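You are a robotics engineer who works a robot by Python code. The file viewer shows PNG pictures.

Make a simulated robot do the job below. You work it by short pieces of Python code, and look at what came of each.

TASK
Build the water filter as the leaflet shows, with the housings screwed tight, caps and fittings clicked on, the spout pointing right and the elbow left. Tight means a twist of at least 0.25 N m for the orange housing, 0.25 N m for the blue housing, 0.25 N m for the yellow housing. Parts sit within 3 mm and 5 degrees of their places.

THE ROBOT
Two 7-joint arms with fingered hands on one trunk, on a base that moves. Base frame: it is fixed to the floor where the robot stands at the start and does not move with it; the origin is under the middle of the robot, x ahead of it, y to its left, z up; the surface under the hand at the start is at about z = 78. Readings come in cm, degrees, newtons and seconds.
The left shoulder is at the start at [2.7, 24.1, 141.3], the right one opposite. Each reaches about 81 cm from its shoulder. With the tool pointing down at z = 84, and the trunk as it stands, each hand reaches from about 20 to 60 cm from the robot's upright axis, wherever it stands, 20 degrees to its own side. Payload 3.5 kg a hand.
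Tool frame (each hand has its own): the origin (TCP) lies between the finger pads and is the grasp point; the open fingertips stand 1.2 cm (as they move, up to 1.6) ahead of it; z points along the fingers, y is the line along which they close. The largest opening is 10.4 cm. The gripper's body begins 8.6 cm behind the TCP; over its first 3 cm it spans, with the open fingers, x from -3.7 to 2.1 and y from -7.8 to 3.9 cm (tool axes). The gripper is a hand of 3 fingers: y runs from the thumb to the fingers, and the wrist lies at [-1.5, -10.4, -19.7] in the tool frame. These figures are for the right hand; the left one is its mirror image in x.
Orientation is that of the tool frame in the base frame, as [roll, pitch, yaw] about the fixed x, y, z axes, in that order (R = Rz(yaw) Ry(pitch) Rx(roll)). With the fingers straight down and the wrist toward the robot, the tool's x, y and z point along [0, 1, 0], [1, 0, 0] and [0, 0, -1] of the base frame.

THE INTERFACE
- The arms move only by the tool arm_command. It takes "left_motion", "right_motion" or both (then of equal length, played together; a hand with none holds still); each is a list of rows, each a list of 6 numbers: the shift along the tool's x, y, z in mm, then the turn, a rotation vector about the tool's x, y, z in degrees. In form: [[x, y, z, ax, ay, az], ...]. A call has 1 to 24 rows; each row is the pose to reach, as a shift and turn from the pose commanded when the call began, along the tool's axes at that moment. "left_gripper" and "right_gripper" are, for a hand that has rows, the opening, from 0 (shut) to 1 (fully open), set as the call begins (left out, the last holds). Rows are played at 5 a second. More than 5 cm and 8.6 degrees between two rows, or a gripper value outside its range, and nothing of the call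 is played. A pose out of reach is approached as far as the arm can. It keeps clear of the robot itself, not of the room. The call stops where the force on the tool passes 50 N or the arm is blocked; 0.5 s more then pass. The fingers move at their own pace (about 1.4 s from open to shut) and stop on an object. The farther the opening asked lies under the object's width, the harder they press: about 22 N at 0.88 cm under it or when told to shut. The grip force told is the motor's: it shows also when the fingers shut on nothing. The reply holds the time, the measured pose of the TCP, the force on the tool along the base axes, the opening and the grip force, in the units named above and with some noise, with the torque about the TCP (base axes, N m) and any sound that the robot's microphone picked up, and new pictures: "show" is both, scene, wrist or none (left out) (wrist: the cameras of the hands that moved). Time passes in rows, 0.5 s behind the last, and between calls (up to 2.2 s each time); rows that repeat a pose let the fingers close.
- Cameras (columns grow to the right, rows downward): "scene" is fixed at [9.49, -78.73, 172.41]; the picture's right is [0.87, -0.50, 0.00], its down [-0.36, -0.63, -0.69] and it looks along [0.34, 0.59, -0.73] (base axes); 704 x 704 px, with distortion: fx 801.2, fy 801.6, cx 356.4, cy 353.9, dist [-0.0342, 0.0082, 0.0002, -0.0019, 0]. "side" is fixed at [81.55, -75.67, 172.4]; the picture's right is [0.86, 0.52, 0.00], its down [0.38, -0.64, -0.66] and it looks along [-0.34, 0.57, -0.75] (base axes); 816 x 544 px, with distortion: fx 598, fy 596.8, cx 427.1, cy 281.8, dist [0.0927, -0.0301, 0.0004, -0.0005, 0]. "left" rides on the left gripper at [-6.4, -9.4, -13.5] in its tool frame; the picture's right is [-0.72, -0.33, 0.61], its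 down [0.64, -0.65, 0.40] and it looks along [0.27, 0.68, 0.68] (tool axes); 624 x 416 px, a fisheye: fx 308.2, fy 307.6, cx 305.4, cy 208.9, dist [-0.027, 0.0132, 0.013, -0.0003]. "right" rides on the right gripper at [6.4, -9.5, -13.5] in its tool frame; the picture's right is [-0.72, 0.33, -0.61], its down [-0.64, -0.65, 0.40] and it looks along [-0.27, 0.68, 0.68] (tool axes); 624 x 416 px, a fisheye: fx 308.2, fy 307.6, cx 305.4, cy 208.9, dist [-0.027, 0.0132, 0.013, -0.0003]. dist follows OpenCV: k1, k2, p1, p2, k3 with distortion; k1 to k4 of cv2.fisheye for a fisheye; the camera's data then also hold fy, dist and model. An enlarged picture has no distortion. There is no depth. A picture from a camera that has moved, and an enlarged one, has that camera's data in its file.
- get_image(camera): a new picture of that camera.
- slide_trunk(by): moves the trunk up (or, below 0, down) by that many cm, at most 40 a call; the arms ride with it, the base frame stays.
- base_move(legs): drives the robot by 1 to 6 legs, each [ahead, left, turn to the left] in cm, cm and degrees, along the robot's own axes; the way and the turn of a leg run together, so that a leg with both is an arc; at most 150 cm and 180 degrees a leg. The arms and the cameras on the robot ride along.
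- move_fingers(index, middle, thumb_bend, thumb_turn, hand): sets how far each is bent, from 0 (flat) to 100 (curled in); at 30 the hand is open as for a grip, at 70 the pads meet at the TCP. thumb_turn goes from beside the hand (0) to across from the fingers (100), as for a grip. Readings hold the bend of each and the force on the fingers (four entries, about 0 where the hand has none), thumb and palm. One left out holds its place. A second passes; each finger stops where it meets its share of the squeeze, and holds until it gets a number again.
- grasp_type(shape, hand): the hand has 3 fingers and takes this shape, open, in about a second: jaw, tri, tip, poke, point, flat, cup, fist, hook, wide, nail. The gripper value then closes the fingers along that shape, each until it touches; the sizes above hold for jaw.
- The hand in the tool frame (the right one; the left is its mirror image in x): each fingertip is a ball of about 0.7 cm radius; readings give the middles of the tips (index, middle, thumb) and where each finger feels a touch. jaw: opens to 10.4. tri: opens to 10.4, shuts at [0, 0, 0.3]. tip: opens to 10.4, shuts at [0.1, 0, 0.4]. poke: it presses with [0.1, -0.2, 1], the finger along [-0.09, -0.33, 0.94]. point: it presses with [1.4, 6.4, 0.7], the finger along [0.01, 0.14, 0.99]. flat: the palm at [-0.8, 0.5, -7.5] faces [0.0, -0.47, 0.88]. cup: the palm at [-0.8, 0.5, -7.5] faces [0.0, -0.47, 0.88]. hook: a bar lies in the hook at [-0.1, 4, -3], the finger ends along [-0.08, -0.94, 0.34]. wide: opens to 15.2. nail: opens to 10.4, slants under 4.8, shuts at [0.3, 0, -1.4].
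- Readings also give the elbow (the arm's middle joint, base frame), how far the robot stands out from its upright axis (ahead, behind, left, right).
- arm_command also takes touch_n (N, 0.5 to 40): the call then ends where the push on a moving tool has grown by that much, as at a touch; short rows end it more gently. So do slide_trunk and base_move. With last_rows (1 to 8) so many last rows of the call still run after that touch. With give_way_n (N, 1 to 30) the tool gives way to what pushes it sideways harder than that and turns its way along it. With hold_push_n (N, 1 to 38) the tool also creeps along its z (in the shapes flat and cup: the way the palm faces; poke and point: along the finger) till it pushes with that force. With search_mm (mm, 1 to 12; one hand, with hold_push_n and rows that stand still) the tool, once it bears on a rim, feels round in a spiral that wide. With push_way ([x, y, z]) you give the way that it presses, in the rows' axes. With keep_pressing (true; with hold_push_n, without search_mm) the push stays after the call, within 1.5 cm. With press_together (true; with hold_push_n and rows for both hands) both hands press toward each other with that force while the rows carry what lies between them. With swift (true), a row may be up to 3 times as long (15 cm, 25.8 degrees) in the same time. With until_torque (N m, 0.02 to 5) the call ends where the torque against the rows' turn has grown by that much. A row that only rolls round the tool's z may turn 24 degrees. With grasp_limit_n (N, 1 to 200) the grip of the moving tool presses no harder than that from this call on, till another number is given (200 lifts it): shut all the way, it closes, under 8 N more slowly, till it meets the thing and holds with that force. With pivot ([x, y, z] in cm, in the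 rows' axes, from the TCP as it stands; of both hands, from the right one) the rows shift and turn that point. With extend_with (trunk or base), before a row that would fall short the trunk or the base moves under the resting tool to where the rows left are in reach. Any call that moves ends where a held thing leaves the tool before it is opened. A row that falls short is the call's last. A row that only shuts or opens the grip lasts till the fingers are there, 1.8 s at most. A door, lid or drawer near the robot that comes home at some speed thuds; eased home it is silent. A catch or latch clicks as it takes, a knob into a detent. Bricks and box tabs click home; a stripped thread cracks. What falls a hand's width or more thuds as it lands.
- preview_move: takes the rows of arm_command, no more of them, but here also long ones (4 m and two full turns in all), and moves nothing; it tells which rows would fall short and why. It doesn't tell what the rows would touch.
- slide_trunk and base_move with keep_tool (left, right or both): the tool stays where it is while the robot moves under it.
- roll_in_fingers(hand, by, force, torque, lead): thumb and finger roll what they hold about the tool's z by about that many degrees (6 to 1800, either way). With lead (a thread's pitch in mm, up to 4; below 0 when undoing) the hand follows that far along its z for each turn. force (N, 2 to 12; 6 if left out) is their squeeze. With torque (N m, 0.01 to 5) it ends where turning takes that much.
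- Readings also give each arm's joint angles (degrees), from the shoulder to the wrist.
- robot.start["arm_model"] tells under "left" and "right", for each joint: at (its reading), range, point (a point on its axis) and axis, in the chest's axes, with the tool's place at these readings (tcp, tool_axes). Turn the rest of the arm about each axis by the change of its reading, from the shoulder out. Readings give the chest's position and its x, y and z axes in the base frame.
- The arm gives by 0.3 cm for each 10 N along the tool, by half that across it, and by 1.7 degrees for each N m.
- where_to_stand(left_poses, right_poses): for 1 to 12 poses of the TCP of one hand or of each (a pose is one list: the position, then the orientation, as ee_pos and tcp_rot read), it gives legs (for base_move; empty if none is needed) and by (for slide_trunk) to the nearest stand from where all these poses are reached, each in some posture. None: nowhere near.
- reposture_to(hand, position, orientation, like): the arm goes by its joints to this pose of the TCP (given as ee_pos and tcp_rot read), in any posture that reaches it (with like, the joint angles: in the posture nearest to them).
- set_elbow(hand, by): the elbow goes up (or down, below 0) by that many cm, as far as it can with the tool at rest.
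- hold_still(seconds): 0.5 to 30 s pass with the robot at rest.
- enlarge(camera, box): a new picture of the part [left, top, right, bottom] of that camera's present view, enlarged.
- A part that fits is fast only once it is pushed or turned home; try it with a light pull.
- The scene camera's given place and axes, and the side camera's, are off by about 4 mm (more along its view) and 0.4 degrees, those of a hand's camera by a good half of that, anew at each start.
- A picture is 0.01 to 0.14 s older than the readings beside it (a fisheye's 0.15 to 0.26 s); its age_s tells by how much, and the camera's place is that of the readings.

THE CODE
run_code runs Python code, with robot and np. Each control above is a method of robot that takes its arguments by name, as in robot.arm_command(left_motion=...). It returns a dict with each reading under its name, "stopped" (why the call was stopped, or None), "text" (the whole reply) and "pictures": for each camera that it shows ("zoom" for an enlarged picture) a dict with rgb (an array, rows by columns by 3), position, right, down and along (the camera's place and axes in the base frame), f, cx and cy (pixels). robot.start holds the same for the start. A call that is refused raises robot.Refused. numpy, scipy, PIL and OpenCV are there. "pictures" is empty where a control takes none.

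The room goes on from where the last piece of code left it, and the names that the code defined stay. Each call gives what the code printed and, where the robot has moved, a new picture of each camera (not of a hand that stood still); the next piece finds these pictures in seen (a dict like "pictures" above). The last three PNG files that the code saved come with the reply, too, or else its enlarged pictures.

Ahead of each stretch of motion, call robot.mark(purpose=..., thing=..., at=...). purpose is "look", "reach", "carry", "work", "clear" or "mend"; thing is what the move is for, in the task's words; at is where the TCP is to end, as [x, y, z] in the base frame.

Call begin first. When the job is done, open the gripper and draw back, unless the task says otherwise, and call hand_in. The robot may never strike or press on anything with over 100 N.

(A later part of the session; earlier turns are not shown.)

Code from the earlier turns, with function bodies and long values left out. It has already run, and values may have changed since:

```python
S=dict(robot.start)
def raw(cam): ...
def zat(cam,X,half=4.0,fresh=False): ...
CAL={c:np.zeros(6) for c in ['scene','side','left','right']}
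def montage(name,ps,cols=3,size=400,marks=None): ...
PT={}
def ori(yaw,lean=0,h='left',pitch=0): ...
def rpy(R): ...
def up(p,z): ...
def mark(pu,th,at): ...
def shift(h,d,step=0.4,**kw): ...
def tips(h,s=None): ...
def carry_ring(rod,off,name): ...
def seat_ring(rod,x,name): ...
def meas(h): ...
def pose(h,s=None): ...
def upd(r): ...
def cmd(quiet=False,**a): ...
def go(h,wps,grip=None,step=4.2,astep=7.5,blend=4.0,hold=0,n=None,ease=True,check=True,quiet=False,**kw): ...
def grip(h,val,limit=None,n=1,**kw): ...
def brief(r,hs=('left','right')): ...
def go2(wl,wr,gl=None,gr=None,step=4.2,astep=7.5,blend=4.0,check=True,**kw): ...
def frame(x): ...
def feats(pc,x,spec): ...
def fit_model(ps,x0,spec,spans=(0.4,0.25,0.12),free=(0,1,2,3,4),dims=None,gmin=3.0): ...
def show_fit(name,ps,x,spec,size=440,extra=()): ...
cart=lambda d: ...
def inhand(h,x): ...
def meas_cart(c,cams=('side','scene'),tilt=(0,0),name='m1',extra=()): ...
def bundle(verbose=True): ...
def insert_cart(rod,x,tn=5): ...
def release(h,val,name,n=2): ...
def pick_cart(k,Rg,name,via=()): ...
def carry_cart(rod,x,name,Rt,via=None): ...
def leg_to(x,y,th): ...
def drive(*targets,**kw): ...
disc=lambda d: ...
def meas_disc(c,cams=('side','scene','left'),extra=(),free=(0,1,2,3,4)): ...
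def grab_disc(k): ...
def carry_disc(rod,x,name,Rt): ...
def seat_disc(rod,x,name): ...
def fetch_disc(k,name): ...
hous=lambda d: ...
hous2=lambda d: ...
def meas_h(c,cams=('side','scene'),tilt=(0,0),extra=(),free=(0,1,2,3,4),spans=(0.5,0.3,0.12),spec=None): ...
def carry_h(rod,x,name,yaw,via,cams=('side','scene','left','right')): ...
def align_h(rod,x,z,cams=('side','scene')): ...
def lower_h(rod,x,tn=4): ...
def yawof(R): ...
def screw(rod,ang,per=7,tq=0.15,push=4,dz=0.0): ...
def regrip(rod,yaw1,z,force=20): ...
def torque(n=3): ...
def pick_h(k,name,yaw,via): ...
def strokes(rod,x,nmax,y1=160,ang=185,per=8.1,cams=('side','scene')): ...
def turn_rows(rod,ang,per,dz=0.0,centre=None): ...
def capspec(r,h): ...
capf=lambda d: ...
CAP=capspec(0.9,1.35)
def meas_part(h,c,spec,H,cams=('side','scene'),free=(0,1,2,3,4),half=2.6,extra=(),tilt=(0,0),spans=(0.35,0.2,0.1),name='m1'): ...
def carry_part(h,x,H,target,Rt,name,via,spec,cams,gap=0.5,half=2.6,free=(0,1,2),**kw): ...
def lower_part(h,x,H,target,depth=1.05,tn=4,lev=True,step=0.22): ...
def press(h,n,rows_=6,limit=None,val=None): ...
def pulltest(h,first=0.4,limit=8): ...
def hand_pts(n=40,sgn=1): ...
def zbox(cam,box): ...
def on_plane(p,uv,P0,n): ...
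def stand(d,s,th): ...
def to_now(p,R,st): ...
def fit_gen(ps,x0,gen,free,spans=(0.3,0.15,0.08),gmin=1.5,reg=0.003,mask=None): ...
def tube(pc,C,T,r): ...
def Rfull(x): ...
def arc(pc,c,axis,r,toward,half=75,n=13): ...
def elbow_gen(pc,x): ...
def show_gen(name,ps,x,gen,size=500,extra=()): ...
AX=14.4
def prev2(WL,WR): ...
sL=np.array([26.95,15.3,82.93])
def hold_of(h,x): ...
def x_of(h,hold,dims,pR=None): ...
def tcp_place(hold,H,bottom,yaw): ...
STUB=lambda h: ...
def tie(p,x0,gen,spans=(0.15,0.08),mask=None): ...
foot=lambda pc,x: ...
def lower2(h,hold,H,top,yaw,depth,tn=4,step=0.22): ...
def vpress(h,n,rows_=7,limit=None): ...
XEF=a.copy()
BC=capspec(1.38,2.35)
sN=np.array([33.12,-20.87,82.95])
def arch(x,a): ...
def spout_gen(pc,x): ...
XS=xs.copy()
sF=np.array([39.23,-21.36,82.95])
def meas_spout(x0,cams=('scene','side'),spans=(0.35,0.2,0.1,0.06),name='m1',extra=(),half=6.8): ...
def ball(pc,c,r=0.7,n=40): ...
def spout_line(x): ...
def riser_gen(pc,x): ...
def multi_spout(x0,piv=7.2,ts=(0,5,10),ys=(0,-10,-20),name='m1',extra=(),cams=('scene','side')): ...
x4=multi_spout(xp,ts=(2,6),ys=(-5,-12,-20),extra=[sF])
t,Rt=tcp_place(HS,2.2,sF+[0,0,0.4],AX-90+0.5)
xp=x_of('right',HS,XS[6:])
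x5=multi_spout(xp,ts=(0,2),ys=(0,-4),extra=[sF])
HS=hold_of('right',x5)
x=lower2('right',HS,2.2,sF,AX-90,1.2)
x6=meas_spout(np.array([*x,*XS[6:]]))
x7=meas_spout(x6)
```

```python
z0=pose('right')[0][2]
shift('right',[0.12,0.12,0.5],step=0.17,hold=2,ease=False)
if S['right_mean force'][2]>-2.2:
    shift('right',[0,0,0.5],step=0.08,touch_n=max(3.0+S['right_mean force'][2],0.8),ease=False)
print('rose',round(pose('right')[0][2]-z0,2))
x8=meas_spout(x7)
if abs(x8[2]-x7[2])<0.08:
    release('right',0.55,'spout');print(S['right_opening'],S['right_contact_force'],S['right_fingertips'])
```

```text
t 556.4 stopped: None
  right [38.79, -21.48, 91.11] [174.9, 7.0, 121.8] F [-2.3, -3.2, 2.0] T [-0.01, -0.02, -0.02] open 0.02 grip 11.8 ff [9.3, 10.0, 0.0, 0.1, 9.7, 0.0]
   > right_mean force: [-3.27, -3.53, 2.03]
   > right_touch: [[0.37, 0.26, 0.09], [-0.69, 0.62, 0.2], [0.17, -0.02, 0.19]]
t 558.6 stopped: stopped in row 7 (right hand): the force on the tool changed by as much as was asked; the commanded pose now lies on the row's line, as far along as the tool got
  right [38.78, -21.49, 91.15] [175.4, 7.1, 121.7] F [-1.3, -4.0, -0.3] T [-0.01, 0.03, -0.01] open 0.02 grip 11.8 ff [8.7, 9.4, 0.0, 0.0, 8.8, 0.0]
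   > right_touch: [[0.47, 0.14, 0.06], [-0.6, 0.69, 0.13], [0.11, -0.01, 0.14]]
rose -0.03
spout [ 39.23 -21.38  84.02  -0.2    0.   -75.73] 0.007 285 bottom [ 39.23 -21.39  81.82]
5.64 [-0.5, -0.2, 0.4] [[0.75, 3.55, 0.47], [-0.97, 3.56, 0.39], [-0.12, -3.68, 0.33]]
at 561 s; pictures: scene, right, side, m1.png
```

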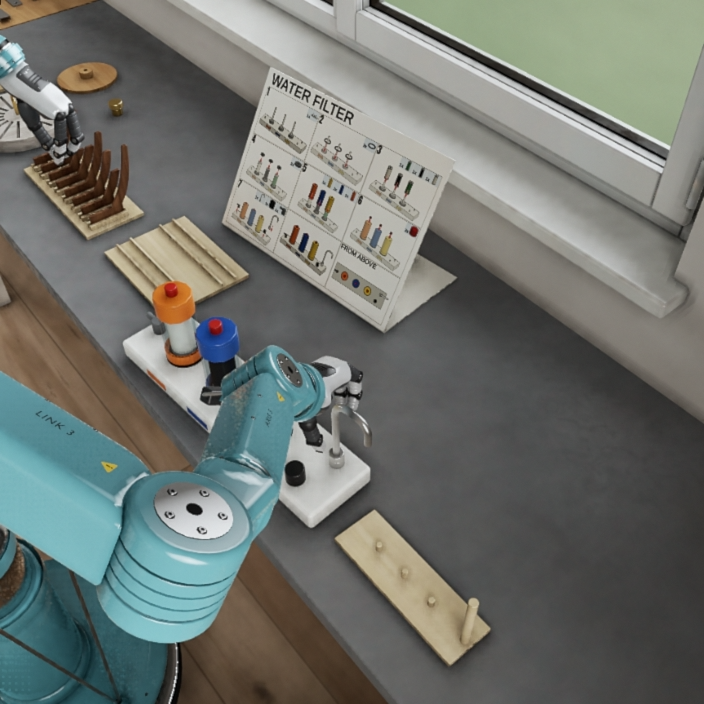

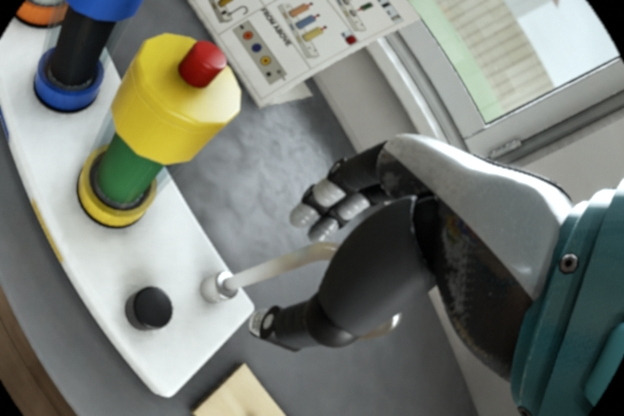

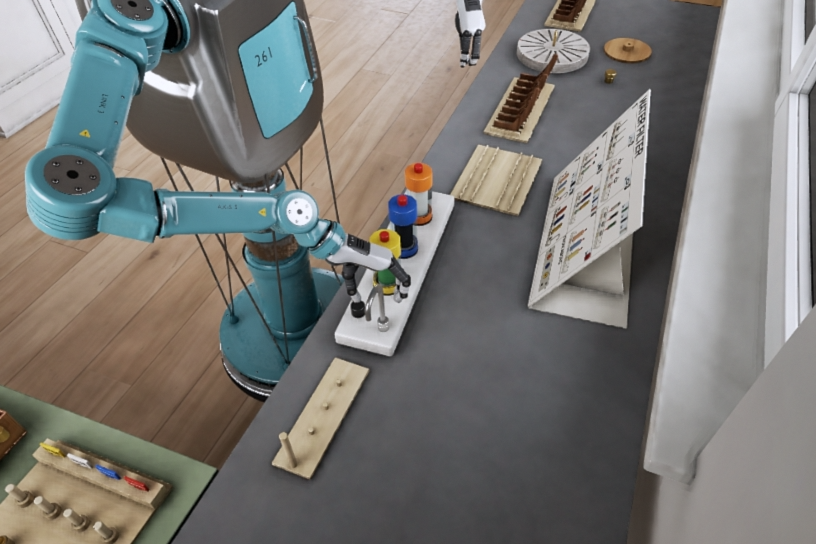

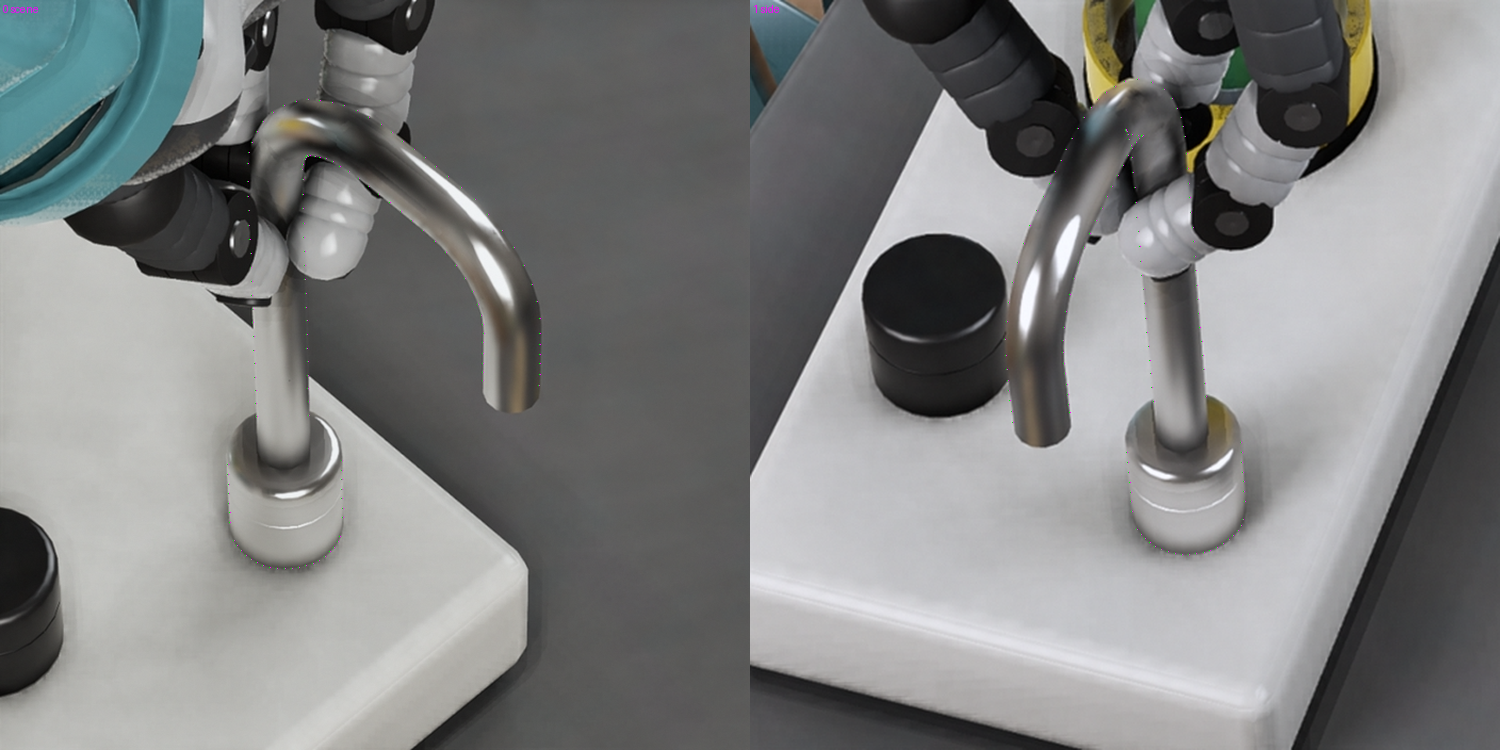

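```python
p,R=pose('right');pl,Rl_=pose('left')
tgt=np.array([27.,-36,108])
mark('clear','water filter',tgt)
r=go2([(pl+[-3,0,3],Rl_)],[(p+[0,0,9.5],R,2.5),(tgt,ori(20))],gl=1.0,gr=0.9,step=3.2)
print(S['right_elbow'],S['left_opening'],S['right_opening'])
for c in CAL: raw(c)
xf=meas_spout(x8,name='m0')
ps=[zat(c,sL+[0,0.5,0.2],2.4) for c in ('scene','left')]
a,e,n=fit_gen(ps,XEF,elbow_gen,[0,1,2,3,4,5],spans=(0.25,0.12,0.08));print('elbow',a[:6],e,n);show_gen('m2',ps,a,elbow_gen,size=500)
print('black',fit_model([zat(c,up(sN,83),3) for c in ('scene','side')],[*up(sN,84.17),0,0],BC,spans=(0.2,0.1,0.06),gmin=1.5))
for k in ('pin1','pin2','pin3'):
    print(k,PT[k],fit_model([zat(c,up(PT[k],95.0),2.2) for c in ('side','scene')],[*up(PT[k],95.87),0,0],CAP,spans=(0.2,0.1,0.06),gmin=1.5,free=(0,1,2)))
montage('m1',[zat(c,[32.5,-4,87],25) for c in ('scene','side')],2,780)
```

```text
t 563.2 stopped: None
  left [19.8, 38.87, 105.37] [-179.5, 0.4, 45.3] F [0.6, 0.8, 1.3] T [-0.01, 0.01, 0.0] open 9.66 grip 0.0 ff [0.0, 0.0, 0.0, 0.0, 0.0, 0.1]
  right [27.02, -35.8, 108.18] [179.3, 0.3, 109.8] F [-0.3, -0.3, 0.8] T [0.0, 0.01, -0.01] open 9.54 grip 0.1 ff [0.1, 0.0, 0.0, 0.1, 0.0, 0.0]
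[-8.05, -52.16, 131.66] 9.66 9.54
spout [ 39.23 -21.38  84.01  -0.2   -0.09 -75.6 ] 0.004 261 bottom [ 39.24 -21.39  81.81]
elbow [ 26.97  15.34  84.05  -0.42  -0.03 104.26] 0.008 173
black (array([ 33.13, -20.9 ,  84.19,   0.23,   0.25]), 0.005, 116)
pin1 [28.68  8.46 95.48] (array([28.67,  8.45, 95.83,  0.  ,  0.  ]), 0.016, 99)
pin2 [31.29 -1.73 95.51] (array([31.3 , -1.73, 95.87,  0.  ,  0.  ]), 0.005, 99)
pin3 [ 33.91 -11.9   95.51] (array([ 33.92, -11.89,  95.84,   0.  ,   0.  ]), 0.015, 99)
at 580 s; pictures: scene, right, left, side, m0.png, m2.png, m1.png
```

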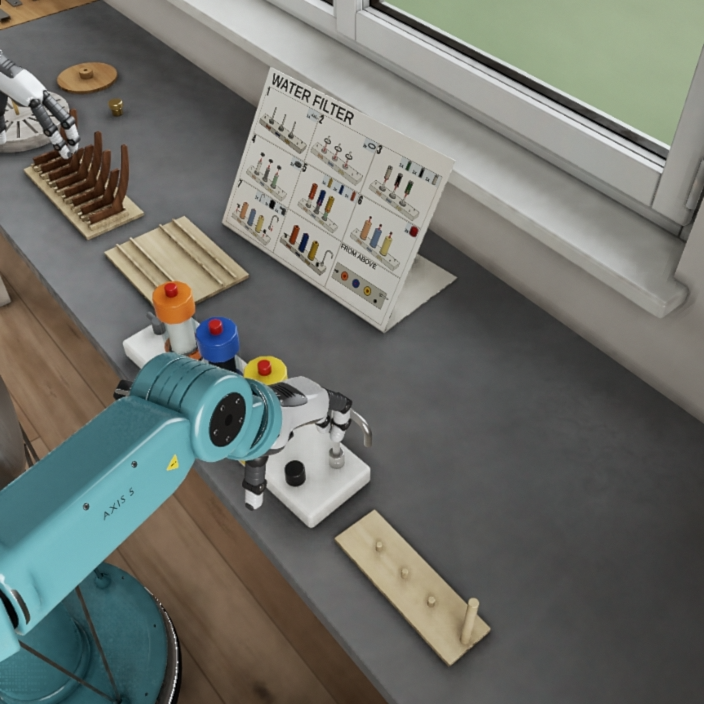

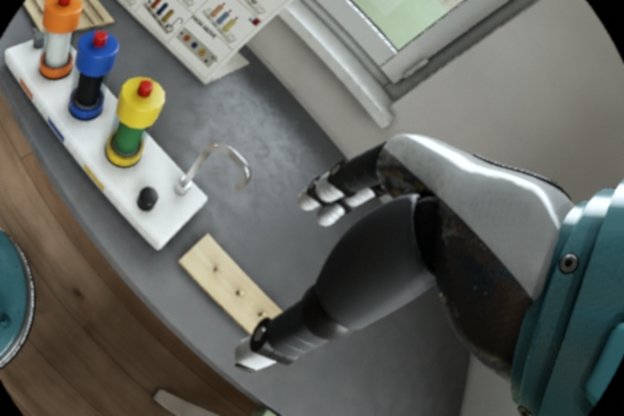

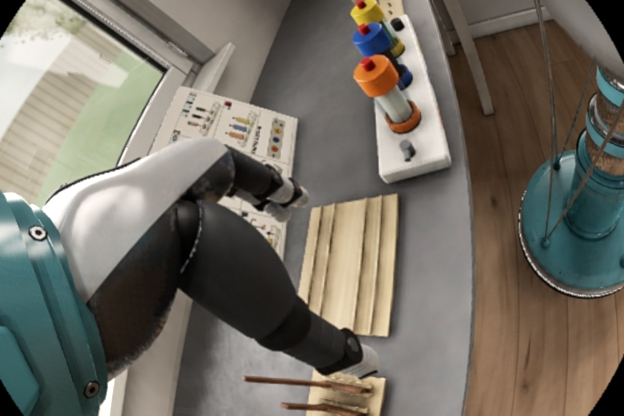

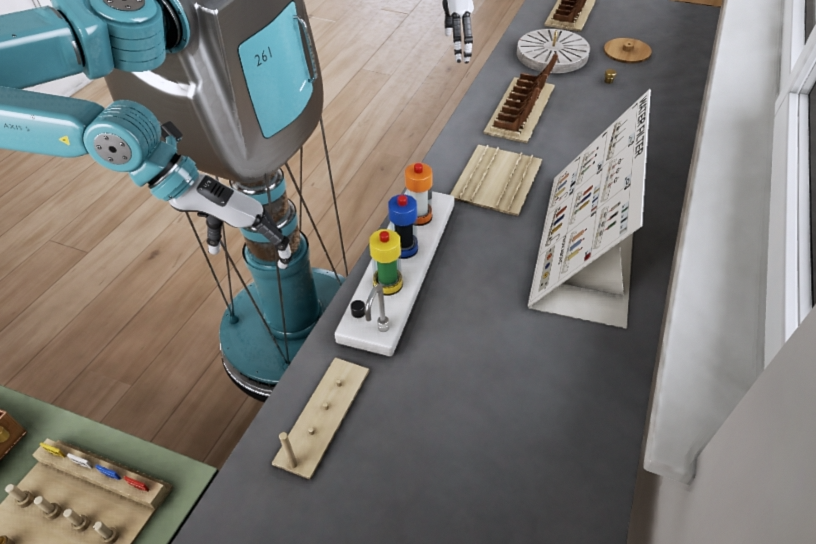

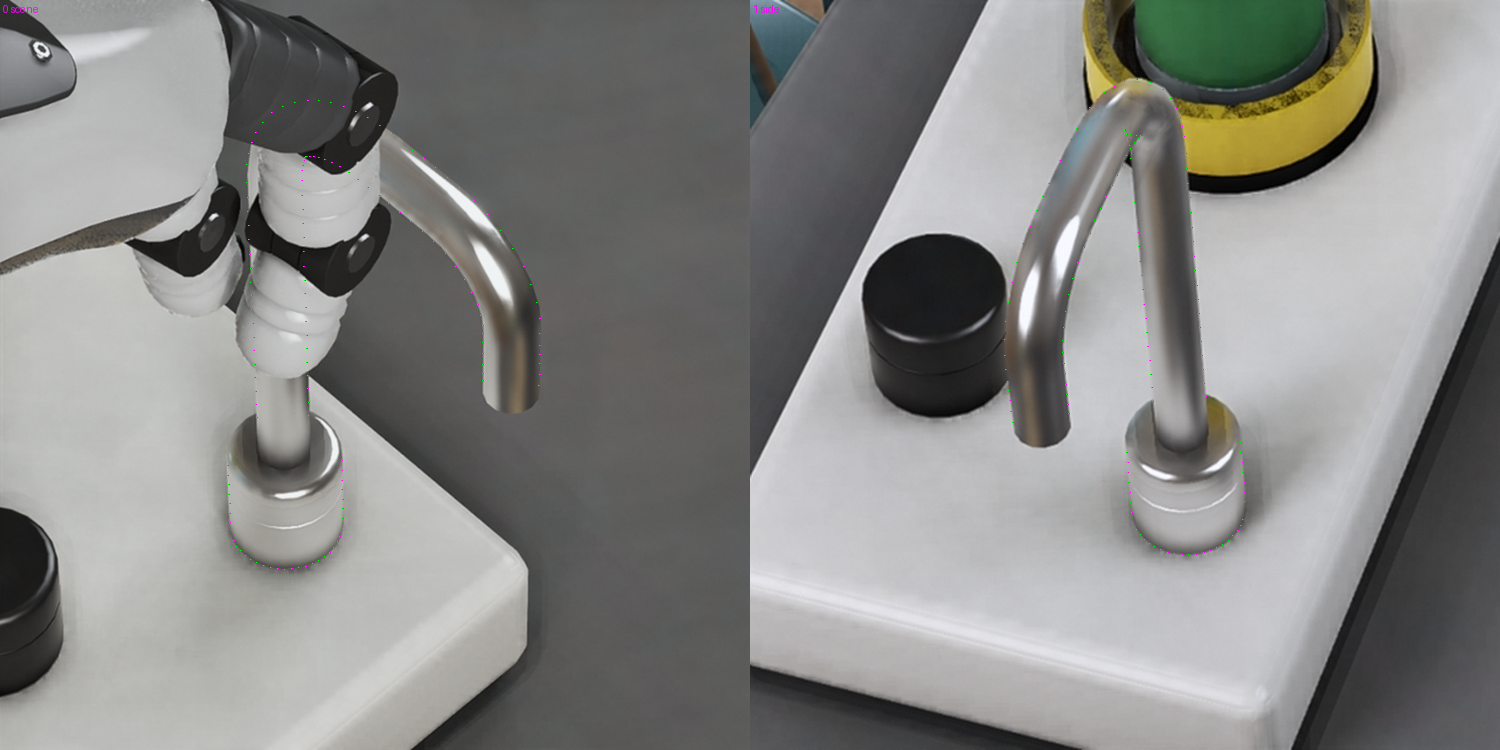

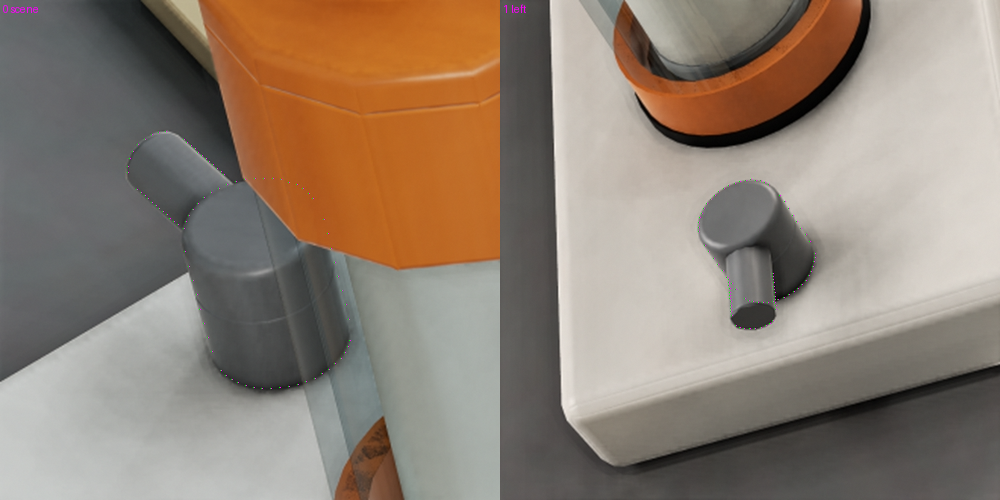

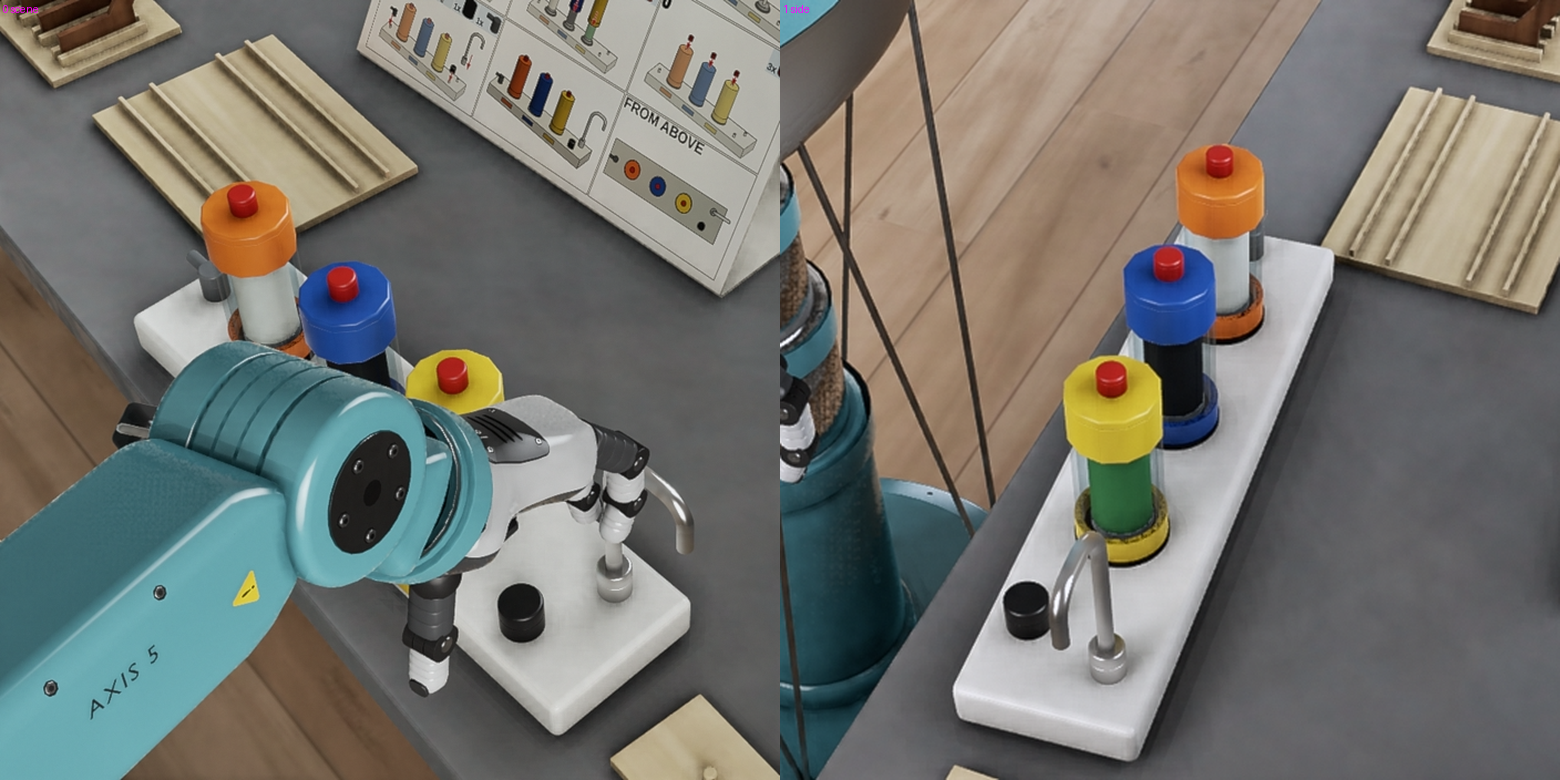

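Request:
hand_in()

```text
Handed in.
```

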